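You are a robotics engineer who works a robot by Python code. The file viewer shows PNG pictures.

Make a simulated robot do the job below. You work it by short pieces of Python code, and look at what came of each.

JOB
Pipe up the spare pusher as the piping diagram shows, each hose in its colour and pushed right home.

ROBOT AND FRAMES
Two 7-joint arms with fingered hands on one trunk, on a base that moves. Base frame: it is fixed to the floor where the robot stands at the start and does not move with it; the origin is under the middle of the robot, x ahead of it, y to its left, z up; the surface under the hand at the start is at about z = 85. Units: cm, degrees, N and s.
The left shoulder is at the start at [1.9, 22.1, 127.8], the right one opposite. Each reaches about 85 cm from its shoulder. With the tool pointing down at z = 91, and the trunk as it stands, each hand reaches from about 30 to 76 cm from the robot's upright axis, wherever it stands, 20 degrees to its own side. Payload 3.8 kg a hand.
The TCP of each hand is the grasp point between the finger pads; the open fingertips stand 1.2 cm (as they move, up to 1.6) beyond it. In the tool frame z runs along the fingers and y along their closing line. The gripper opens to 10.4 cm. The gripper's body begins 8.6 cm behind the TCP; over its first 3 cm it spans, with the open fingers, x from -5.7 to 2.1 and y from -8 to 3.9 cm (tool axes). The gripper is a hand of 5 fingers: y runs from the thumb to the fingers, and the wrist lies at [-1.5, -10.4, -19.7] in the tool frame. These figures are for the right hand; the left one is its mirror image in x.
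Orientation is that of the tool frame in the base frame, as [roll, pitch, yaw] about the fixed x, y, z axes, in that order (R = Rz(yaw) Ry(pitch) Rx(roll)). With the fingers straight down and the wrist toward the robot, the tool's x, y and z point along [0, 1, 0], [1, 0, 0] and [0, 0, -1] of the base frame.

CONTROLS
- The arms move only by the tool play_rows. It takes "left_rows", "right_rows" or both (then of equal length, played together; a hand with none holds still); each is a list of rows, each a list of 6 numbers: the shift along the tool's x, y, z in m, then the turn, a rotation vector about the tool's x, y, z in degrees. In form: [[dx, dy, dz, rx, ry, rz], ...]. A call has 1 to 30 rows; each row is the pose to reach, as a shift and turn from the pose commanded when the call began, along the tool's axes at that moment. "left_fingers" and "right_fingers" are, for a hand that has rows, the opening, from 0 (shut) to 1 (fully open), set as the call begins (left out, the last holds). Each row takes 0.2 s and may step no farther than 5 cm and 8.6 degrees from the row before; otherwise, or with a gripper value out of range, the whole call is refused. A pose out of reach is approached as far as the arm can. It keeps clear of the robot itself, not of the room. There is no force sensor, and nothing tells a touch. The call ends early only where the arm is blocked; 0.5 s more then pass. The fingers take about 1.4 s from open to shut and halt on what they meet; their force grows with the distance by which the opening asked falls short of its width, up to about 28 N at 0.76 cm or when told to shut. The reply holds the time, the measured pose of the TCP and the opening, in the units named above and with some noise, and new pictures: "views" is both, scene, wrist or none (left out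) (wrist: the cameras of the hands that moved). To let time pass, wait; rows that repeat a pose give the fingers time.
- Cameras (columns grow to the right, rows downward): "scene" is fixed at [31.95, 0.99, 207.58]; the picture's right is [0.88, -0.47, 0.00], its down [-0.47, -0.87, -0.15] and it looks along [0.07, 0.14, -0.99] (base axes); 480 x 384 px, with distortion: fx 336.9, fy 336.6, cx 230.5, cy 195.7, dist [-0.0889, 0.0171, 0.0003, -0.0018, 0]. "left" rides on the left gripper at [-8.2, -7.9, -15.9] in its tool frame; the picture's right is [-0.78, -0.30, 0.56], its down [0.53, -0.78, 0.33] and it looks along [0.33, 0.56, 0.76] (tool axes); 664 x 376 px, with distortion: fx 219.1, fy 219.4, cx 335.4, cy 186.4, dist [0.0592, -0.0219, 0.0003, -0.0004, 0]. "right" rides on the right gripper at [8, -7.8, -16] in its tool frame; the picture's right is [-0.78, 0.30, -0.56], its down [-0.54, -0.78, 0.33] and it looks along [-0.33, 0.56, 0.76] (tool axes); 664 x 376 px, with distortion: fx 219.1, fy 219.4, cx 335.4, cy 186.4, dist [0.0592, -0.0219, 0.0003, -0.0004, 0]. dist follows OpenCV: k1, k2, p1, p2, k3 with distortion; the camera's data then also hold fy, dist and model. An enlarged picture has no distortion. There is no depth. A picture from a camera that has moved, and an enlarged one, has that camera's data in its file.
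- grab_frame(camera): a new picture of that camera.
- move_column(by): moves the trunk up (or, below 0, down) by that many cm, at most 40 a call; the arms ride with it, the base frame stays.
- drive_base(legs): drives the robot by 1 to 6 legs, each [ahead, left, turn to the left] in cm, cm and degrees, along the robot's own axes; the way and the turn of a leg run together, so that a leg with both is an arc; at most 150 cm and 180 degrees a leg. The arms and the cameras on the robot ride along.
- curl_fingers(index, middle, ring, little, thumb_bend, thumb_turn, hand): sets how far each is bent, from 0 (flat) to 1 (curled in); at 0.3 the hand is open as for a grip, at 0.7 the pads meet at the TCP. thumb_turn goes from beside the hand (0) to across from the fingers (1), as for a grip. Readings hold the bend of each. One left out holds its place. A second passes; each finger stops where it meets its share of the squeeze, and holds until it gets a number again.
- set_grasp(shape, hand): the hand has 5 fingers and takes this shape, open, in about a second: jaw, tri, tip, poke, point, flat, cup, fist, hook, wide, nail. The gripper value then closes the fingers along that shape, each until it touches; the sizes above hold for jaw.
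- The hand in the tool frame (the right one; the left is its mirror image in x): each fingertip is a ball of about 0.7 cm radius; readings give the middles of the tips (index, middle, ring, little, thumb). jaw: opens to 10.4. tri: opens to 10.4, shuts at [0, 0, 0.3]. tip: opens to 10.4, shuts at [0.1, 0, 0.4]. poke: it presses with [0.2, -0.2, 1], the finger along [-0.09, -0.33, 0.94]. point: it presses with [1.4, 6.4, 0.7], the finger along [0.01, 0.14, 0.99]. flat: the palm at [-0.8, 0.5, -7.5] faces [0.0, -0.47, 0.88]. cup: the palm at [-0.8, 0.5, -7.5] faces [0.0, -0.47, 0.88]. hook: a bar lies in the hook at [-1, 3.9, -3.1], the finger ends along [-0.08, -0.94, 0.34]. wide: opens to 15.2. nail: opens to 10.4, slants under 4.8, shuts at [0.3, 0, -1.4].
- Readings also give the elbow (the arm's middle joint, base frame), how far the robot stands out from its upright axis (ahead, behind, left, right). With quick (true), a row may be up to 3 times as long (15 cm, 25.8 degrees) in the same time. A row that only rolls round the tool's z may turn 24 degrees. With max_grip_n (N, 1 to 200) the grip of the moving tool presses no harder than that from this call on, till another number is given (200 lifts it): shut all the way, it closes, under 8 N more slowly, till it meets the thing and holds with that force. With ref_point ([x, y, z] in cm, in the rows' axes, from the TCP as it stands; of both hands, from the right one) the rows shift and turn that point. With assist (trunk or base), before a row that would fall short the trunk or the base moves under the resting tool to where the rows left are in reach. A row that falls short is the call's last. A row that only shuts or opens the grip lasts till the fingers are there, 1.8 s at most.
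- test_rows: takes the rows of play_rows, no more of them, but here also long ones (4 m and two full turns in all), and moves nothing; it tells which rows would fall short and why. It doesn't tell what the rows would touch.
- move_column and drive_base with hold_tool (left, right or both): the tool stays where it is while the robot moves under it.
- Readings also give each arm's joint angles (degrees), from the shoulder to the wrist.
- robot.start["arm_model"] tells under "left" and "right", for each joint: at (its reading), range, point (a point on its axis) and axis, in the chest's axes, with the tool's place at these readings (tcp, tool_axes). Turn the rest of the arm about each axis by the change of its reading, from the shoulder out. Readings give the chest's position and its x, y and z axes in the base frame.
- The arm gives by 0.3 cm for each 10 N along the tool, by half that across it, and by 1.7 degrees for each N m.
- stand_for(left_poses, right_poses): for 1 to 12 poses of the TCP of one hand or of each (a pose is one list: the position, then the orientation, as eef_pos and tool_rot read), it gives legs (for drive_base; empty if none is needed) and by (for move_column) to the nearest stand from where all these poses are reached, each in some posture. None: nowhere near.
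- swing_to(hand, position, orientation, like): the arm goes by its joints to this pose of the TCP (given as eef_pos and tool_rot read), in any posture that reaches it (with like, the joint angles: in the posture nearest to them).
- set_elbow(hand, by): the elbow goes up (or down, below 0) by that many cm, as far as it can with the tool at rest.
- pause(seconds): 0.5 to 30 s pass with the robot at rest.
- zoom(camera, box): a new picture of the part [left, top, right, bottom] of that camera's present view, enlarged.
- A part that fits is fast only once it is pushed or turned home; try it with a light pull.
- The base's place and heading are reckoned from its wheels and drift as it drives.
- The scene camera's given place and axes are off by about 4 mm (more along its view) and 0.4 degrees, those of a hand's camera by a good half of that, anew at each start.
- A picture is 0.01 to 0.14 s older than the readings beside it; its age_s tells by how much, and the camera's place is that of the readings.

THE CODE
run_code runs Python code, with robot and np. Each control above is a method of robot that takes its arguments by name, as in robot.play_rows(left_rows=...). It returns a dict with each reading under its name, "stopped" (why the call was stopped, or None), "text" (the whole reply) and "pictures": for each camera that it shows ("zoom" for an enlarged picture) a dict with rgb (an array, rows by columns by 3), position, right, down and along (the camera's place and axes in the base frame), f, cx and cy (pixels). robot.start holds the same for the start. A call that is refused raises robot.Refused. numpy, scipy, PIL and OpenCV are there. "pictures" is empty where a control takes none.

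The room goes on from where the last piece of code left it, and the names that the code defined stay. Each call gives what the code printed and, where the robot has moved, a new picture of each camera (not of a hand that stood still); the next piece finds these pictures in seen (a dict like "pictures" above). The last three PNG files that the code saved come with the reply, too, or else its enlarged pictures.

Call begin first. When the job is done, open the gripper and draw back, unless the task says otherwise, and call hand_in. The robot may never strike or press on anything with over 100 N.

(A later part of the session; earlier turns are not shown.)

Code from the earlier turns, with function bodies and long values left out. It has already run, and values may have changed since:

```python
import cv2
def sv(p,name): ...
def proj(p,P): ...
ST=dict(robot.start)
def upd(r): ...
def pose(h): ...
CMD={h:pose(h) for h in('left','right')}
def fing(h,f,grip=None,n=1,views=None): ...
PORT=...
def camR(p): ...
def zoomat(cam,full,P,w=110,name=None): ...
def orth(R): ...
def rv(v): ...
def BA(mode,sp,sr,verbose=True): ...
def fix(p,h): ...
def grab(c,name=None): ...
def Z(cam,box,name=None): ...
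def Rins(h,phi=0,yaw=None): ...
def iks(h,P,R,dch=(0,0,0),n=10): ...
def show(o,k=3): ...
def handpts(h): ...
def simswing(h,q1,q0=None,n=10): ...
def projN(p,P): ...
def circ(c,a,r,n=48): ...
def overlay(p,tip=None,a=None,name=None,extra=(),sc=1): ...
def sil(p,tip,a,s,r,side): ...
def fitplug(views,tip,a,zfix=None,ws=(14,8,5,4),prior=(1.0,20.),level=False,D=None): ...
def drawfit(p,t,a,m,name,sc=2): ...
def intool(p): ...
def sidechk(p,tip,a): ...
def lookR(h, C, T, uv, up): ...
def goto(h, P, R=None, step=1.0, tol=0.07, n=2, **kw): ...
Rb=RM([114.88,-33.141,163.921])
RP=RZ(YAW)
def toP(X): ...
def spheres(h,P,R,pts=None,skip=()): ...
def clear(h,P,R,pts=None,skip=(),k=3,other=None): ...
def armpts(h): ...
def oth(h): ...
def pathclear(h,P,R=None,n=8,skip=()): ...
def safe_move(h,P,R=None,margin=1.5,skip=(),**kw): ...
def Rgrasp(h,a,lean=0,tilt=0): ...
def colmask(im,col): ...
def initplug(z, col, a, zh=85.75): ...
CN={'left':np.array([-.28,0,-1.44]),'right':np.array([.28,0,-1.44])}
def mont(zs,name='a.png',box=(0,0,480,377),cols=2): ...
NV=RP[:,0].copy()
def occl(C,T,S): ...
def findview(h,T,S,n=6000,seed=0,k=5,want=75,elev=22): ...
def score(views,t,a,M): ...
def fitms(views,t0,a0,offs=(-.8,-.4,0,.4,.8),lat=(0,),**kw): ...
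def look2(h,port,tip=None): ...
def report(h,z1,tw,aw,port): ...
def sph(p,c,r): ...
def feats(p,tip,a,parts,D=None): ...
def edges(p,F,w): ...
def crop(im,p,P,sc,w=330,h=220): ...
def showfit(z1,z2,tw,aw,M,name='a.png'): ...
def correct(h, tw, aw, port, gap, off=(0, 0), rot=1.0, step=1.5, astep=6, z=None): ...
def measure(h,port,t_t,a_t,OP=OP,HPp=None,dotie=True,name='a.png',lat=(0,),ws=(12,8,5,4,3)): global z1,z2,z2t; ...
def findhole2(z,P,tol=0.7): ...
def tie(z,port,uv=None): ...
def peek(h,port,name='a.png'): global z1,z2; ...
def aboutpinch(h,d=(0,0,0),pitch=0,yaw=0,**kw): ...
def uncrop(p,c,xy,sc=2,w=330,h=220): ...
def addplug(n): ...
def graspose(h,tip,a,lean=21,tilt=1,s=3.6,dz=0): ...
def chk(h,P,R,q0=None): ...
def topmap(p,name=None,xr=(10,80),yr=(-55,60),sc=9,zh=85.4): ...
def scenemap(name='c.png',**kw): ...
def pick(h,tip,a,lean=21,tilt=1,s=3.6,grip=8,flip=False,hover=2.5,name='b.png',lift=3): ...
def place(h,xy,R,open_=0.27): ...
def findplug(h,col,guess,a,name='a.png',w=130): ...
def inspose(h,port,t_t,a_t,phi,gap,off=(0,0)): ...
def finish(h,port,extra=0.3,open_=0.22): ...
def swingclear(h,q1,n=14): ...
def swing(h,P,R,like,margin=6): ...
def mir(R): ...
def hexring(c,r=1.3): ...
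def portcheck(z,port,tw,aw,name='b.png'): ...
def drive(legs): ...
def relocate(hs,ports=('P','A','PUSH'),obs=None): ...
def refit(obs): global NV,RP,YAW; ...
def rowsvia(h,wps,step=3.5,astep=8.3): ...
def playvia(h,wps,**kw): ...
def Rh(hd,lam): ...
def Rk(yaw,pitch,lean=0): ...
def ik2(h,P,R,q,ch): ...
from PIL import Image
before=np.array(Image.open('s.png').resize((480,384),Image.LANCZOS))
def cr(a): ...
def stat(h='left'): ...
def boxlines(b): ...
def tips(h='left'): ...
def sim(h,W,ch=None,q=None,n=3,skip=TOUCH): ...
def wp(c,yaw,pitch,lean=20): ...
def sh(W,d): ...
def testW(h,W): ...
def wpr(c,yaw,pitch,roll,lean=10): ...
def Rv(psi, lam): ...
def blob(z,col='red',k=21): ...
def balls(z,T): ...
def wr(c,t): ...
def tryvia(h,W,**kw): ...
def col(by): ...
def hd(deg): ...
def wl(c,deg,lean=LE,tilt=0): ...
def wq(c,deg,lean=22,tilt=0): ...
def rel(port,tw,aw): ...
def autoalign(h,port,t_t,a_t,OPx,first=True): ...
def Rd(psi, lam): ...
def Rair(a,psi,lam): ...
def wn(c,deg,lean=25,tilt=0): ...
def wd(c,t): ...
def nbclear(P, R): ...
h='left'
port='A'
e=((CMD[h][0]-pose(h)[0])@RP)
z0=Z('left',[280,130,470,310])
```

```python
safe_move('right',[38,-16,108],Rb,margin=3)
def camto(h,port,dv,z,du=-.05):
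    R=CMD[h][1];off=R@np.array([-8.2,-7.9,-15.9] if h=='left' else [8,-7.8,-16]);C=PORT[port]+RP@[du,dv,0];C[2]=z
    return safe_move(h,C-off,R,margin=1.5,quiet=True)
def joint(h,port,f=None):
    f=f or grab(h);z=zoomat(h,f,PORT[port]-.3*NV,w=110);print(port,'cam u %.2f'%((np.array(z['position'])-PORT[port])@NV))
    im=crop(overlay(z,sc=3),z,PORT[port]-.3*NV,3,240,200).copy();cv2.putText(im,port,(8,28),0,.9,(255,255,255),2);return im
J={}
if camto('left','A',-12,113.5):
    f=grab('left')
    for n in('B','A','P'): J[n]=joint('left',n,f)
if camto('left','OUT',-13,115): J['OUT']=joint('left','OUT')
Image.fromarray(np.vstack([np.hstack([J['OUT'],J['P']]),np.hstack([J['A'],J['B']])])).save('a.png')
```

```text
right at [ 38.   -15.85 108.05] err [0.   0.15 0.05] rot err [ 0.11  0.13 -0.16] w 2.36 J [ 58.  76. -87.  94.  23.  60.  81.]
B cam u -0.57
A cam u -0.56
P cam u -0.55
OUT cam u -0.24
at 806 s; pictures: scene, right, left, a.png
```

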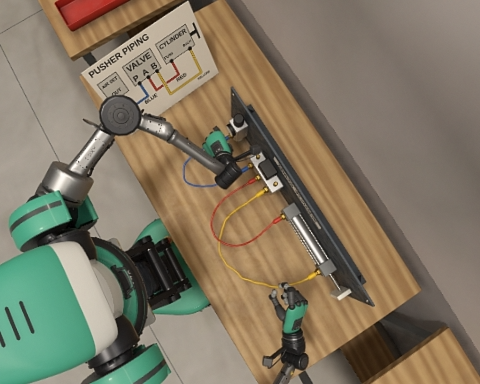

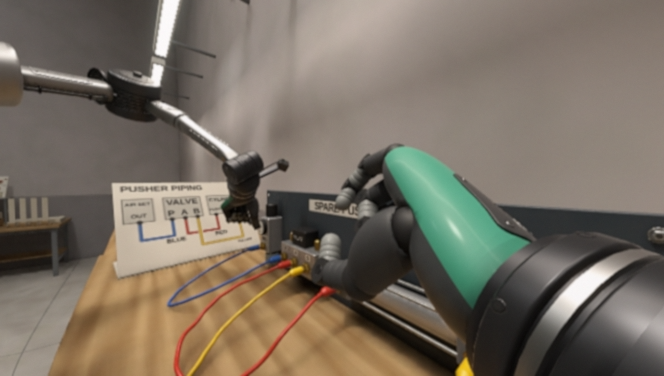

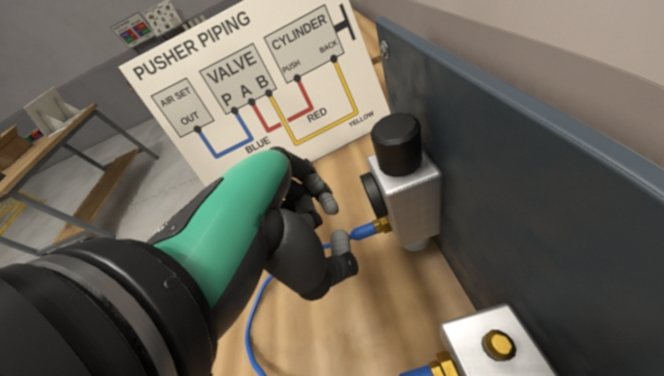

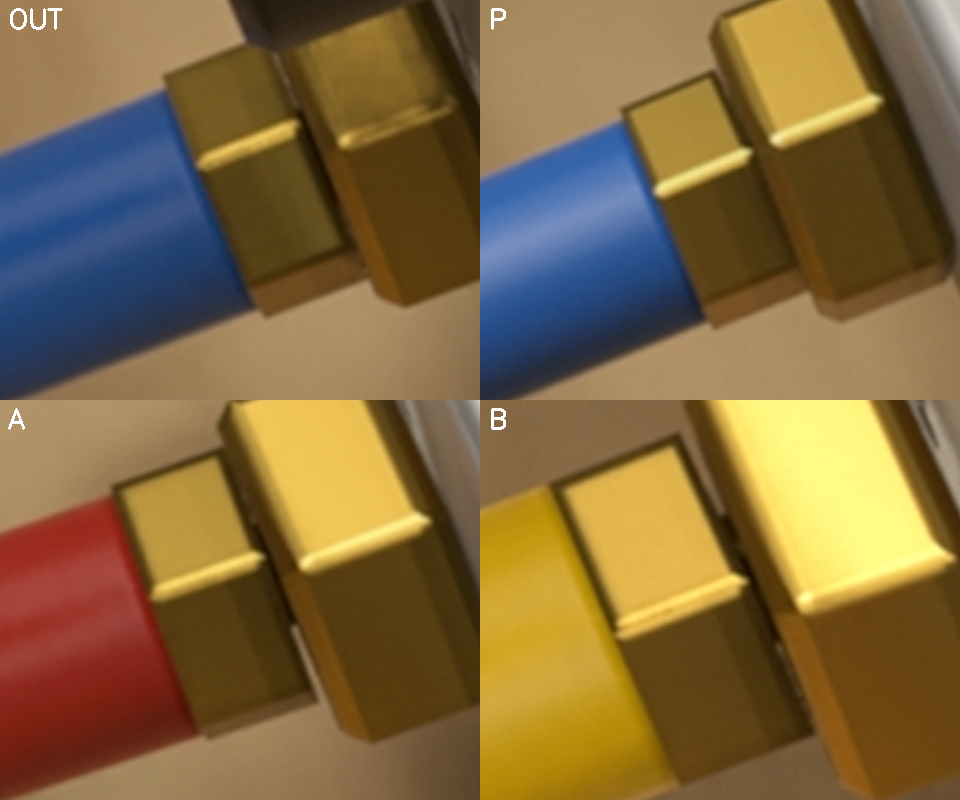

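```python
def joint2(h,port,f,sc=4,w=110):
    z=zoomat(h,f,PORT[port],w=w);c=PORT[port];u=(np.array(z['position'])-c)@NV
    a=proj(z,c+.5*NV)-proj(z,c-.5*NV);ppc=np.linalg.norm(a);ang=np.degrees(np.arctan2(a[1],a[0]));k=150/ppc
    uv=proj(z,c-.2*NV);M_=cv2.getRotationMatrix2D(tuple(map(float,uv)),float(ang),float(k));M_[:,2]+=np.array([130,190])-uv
    im=cv2.warpAffine(z['rgb'].astype(np.uint8),M_,(260,380),flags=cv2.INTER_CUBIC).copy()
    cv2.putText(im,'%s u%.2f'%(port,u),(4,20),0,.6,(255,255,255),2);return im
rows_=[]
for du in(.2,.6,1.0):
    camto('left','A',-11,113,du);f=grab('left');rows_.append([joint2('left',n,f) for n in('P','A','B')])
Image.fromarray(np.vstack([np.hstack([r[i] for r in rows_]) for i in range(3)])).save('a.png')
```

```text
at 809 s; pictures: scene, left, a.png
```

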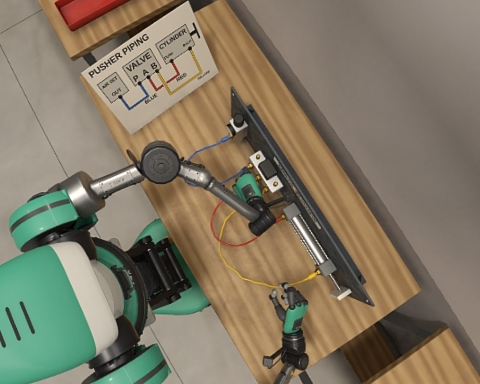

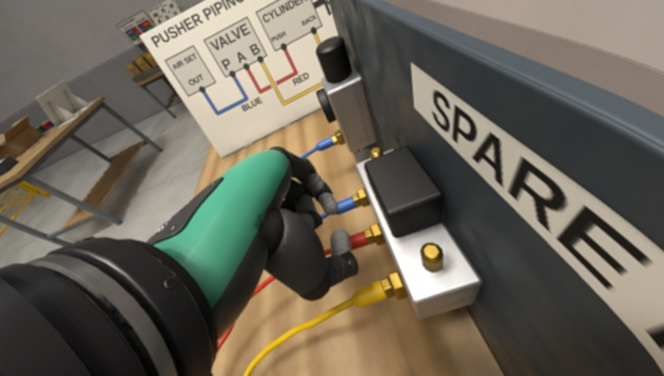

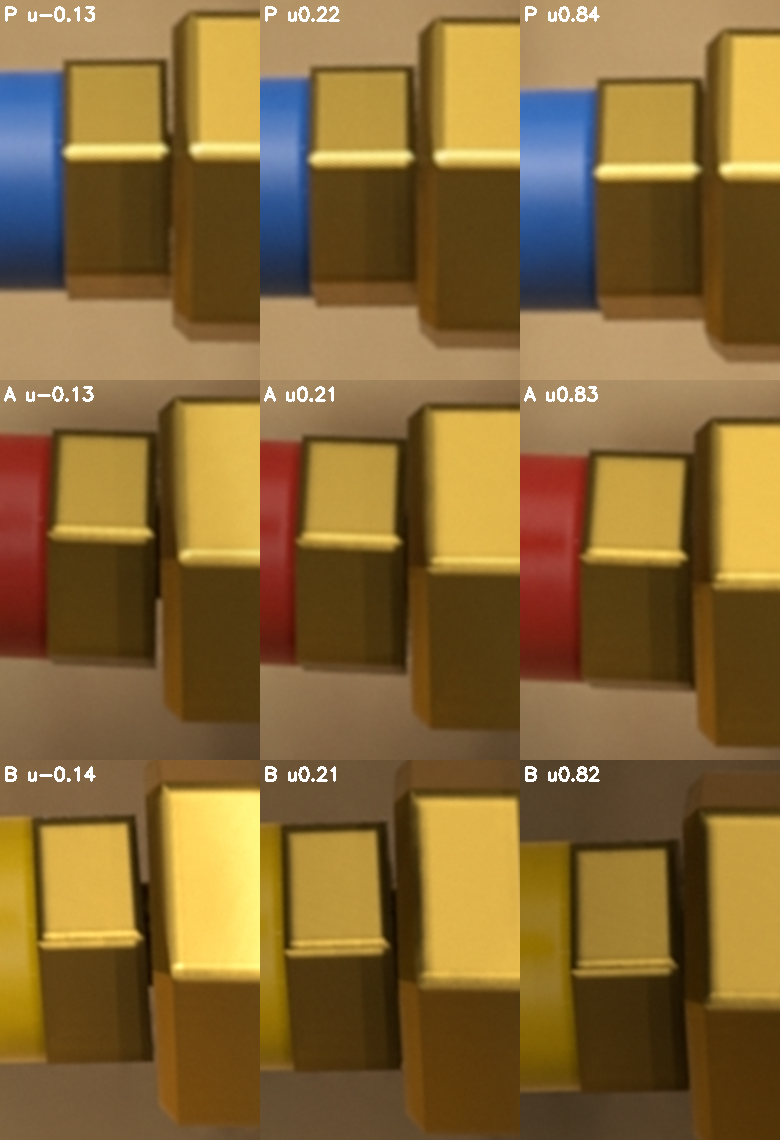

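```python
ims=[]
safe_move('right',[36,-26,110],Rb,margin=3,quiet=True)
if camto('left','OUT',-11,115,.2): ims.append(joint2('left','OUT',grab('left')))
camto('left','A',-11,116,-1)
if camto('left','PUSH',-9,114,.2): ims.append(joint2('left','PUSH',grab('left')))
print(safe_move('left',[36,26,108],Rgrasp('left',hd(30),15,0),margin=3))
at=Rgrasp('right',[1,0,0],17,0).T@np.array([1,0,0.]);tt=CN['right']+3.8*at
P,R=inspose('right','BACK',tt,at,8,8,(0,12))
if swing('right',P,R,[99,30,-117,100,-109,90,0]):
    for du in(0,.5):
        if camto('right','BACK',9,114,du): ims.append(joint2('right','BACK',grab('right')))
Image.fromarray(np.hstack(ims)).save('a.png')
```

```text
SKIP [48.74  2.05 97.96] left hand would fall short: row 3 (row 3: joint 2 at its end (1 is at the shoulder); short by 0.5 cm and 0.0 degrees; the last pose is in reach with the trunk moved by -15.0 cm; with assist the robot looks for a place from which the rows are in reach)
left fingertips at the last pose, as now bent (base frame): [[48.5, 3.2, 99.4]
left at [ 35.84  25.83 107.96] err [-0.16 -0.17 -0.04] rot err [-0.03 -0.13 -0.13] w 1.53 J [ 118.   32. -122.  110.  -81.  106.   14.]
True
swing [ 111.   56. -121.  117. -115.   89.  -25.] 0.0 (10.7, 'idxD', 'table', np.float64(0.64))
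right [ 41.74 -21.98 103.34] [110.0, 55.9, -119.5, 116.7, -115.8, 89.8, -25.1]
at 822 s; pictures: scene, right, left, a.png
```

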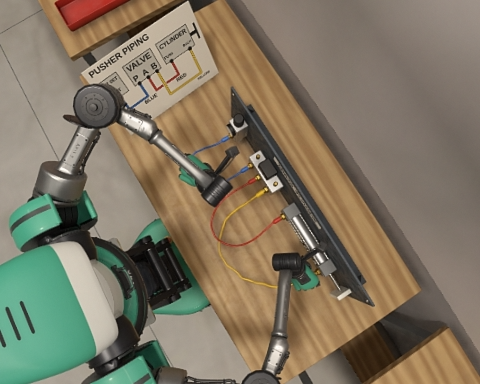

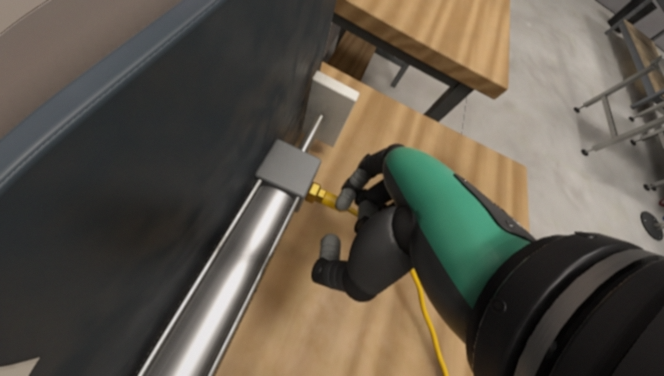

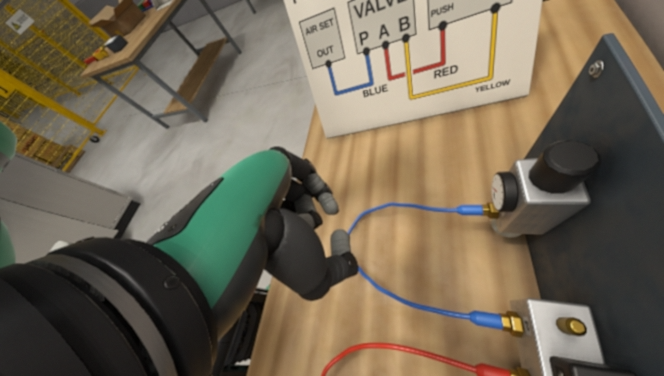

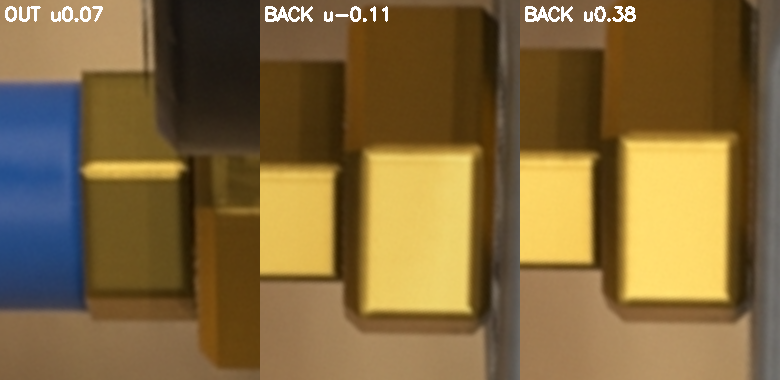

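```python
PORT['BACK']=PORT['BACK']-.5*NV;ims=[]
for du in(-.3,.1):
    if camto('right','BACK',9,114,du): ims.append(joint2('right','BACK',grab('right')))
for du in(-.5,-.1,.3):
    if camto('right','PUSH',9,114.5,du): ims.append(joint2('right','PUSH',grab('right')))
Image.fromarray(np.hstack(ims)).save('a.png')
```

```text
at 827 s; pictures: scene, right, a.png
```

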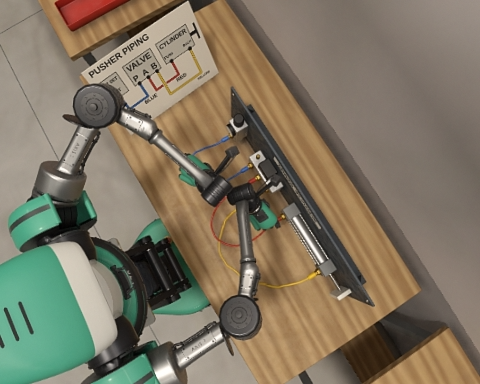

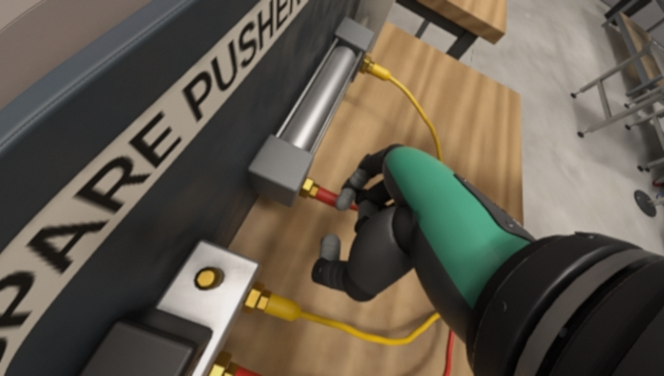

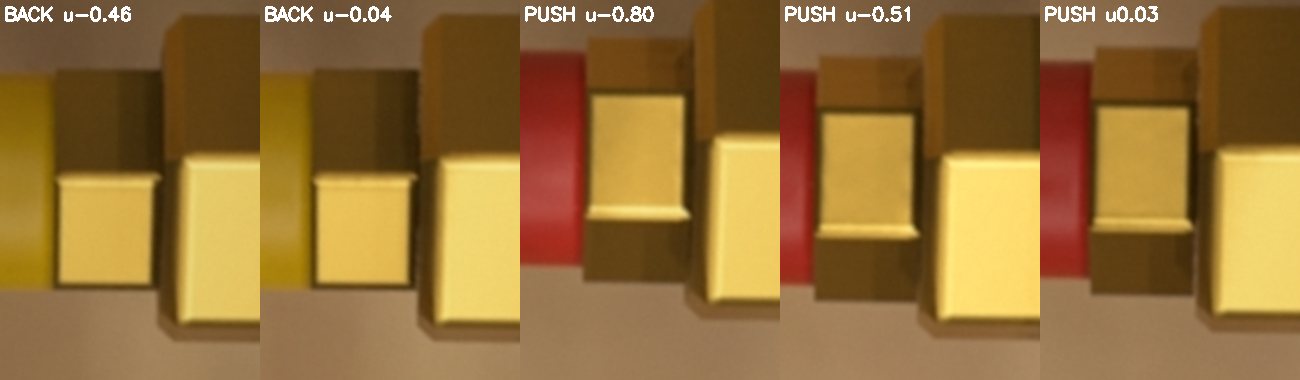

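```python
print(safe_move('right',[38,-14,108],None,margin=1.2),safe_move('left',[33,30,111],None,margin=3))
r=drive([[-28,0,0]]);print(r.get('stopped'))
for h in('left','right'):
    upd(robot.set_grasp(shape='jaw',hand=h));fing(h,1.0,grip=200)
upd(robot.pause(seconds=3))
fs=grab('scene')
s0=robot.start['pictures']['scene']['rgb'] if robot.start.get('pictures') else before
Image.fromarray(np.hstack([np.array(Image.fromarray(x.astype(np.uint8)).resize((720,576),Image.LANCZOS)) for x in(s0,fs['rgb'])])).save('a.png')
sv(Z('scene',[165,85,365,305]),'b.png');print(pose('left')[0],pose('right')[0])
```

```text
right at [ 38.01 -13.83 108.18] err [0.01 0.17 0.18] rot err [ 0.14 -0.27 -0.  ] w 2.36 J [ 110.   47. -110.  123. -107.  101.  -14.]
left at [ 32.88  29.88 110.98] err [-0.12 -0.12 -0.02] rot err [-0.03 -0.13 -0.23] w 1.53 J [ 124.   42. -123.  119.  -81.  110.   12.]
True True
[-31.31, 5.82, -1.4] [-33.33, 5.99, 128.37] [44.0, 36.7, 47.2, 48.4]
None
left w 9.78 bend [0.3, 0.3, 0.3, 0.31, 0.35, 0.97] tips [[-0.6, 5.88, 0.3], [1.14, 5.98, 0.43], [2.84, 5.9, 0.04], [4.29, 5.71, -1.96], [0.01, -5.94, 0.17]]
right w 9.74 bend [0.3, 0.3, 0.3, 0.3, 0.35, 0.98] tips [[0.6, 5.92, 0.28], [-1.07, 5.89, 0.35], [-2.77, 5.87, 0.16], [-4.34, 5.67, -1.89], [-0.04, -5.87, 0.09]]
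[  6.64  29.7  110.84] [ 11.45 -13.94 108.05]
at 839 s; pictures: scene, right, left, a.png, b.png
```

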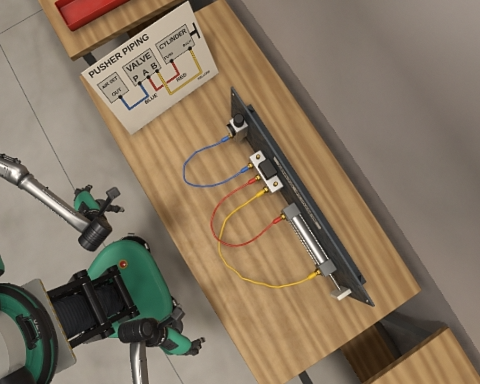

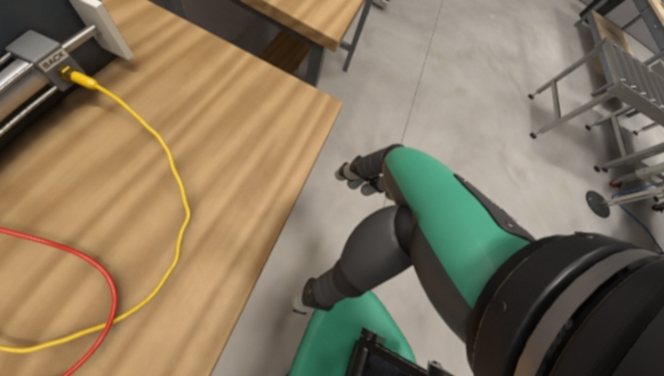

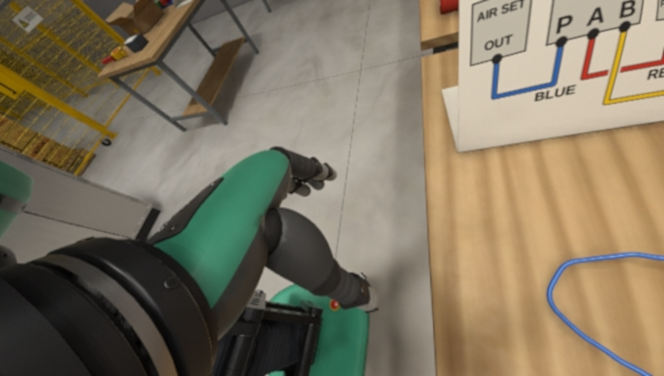

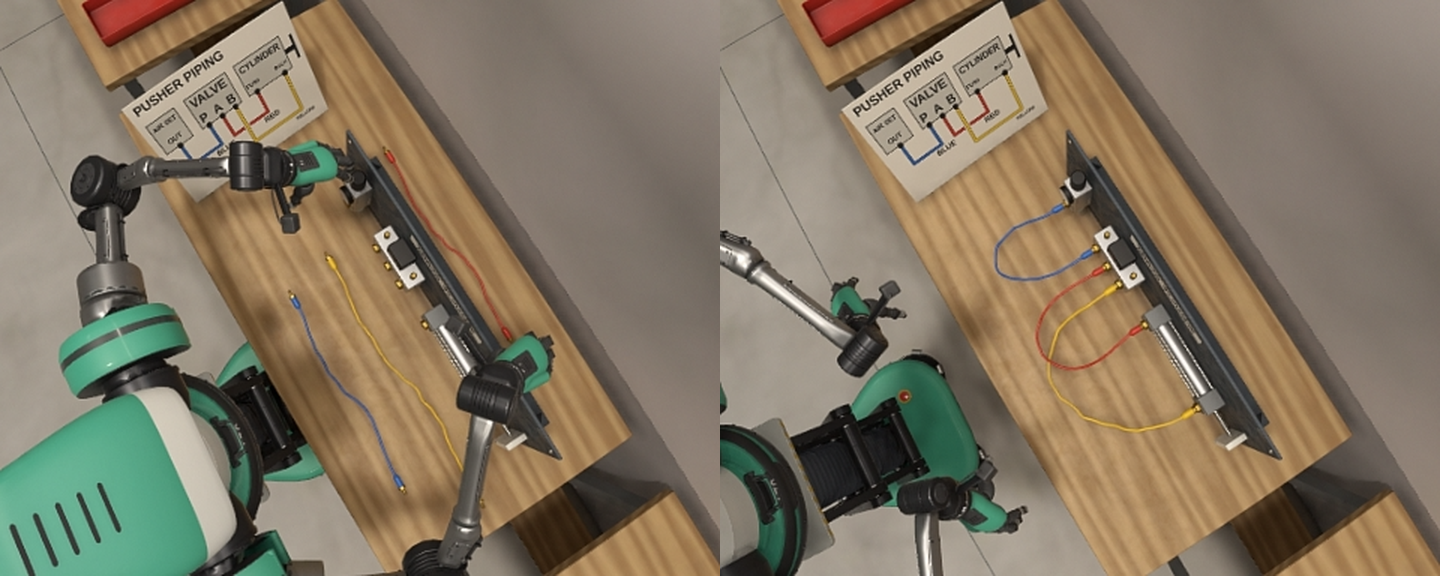

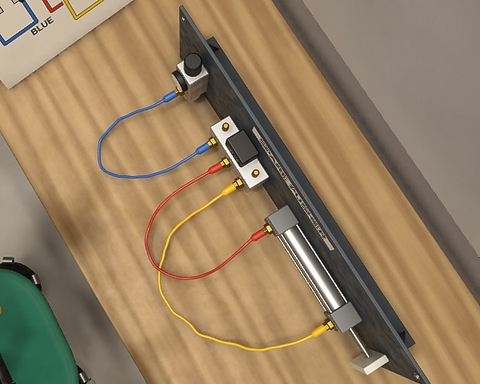

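Request:
hand_in()

```text
Handed in.
```

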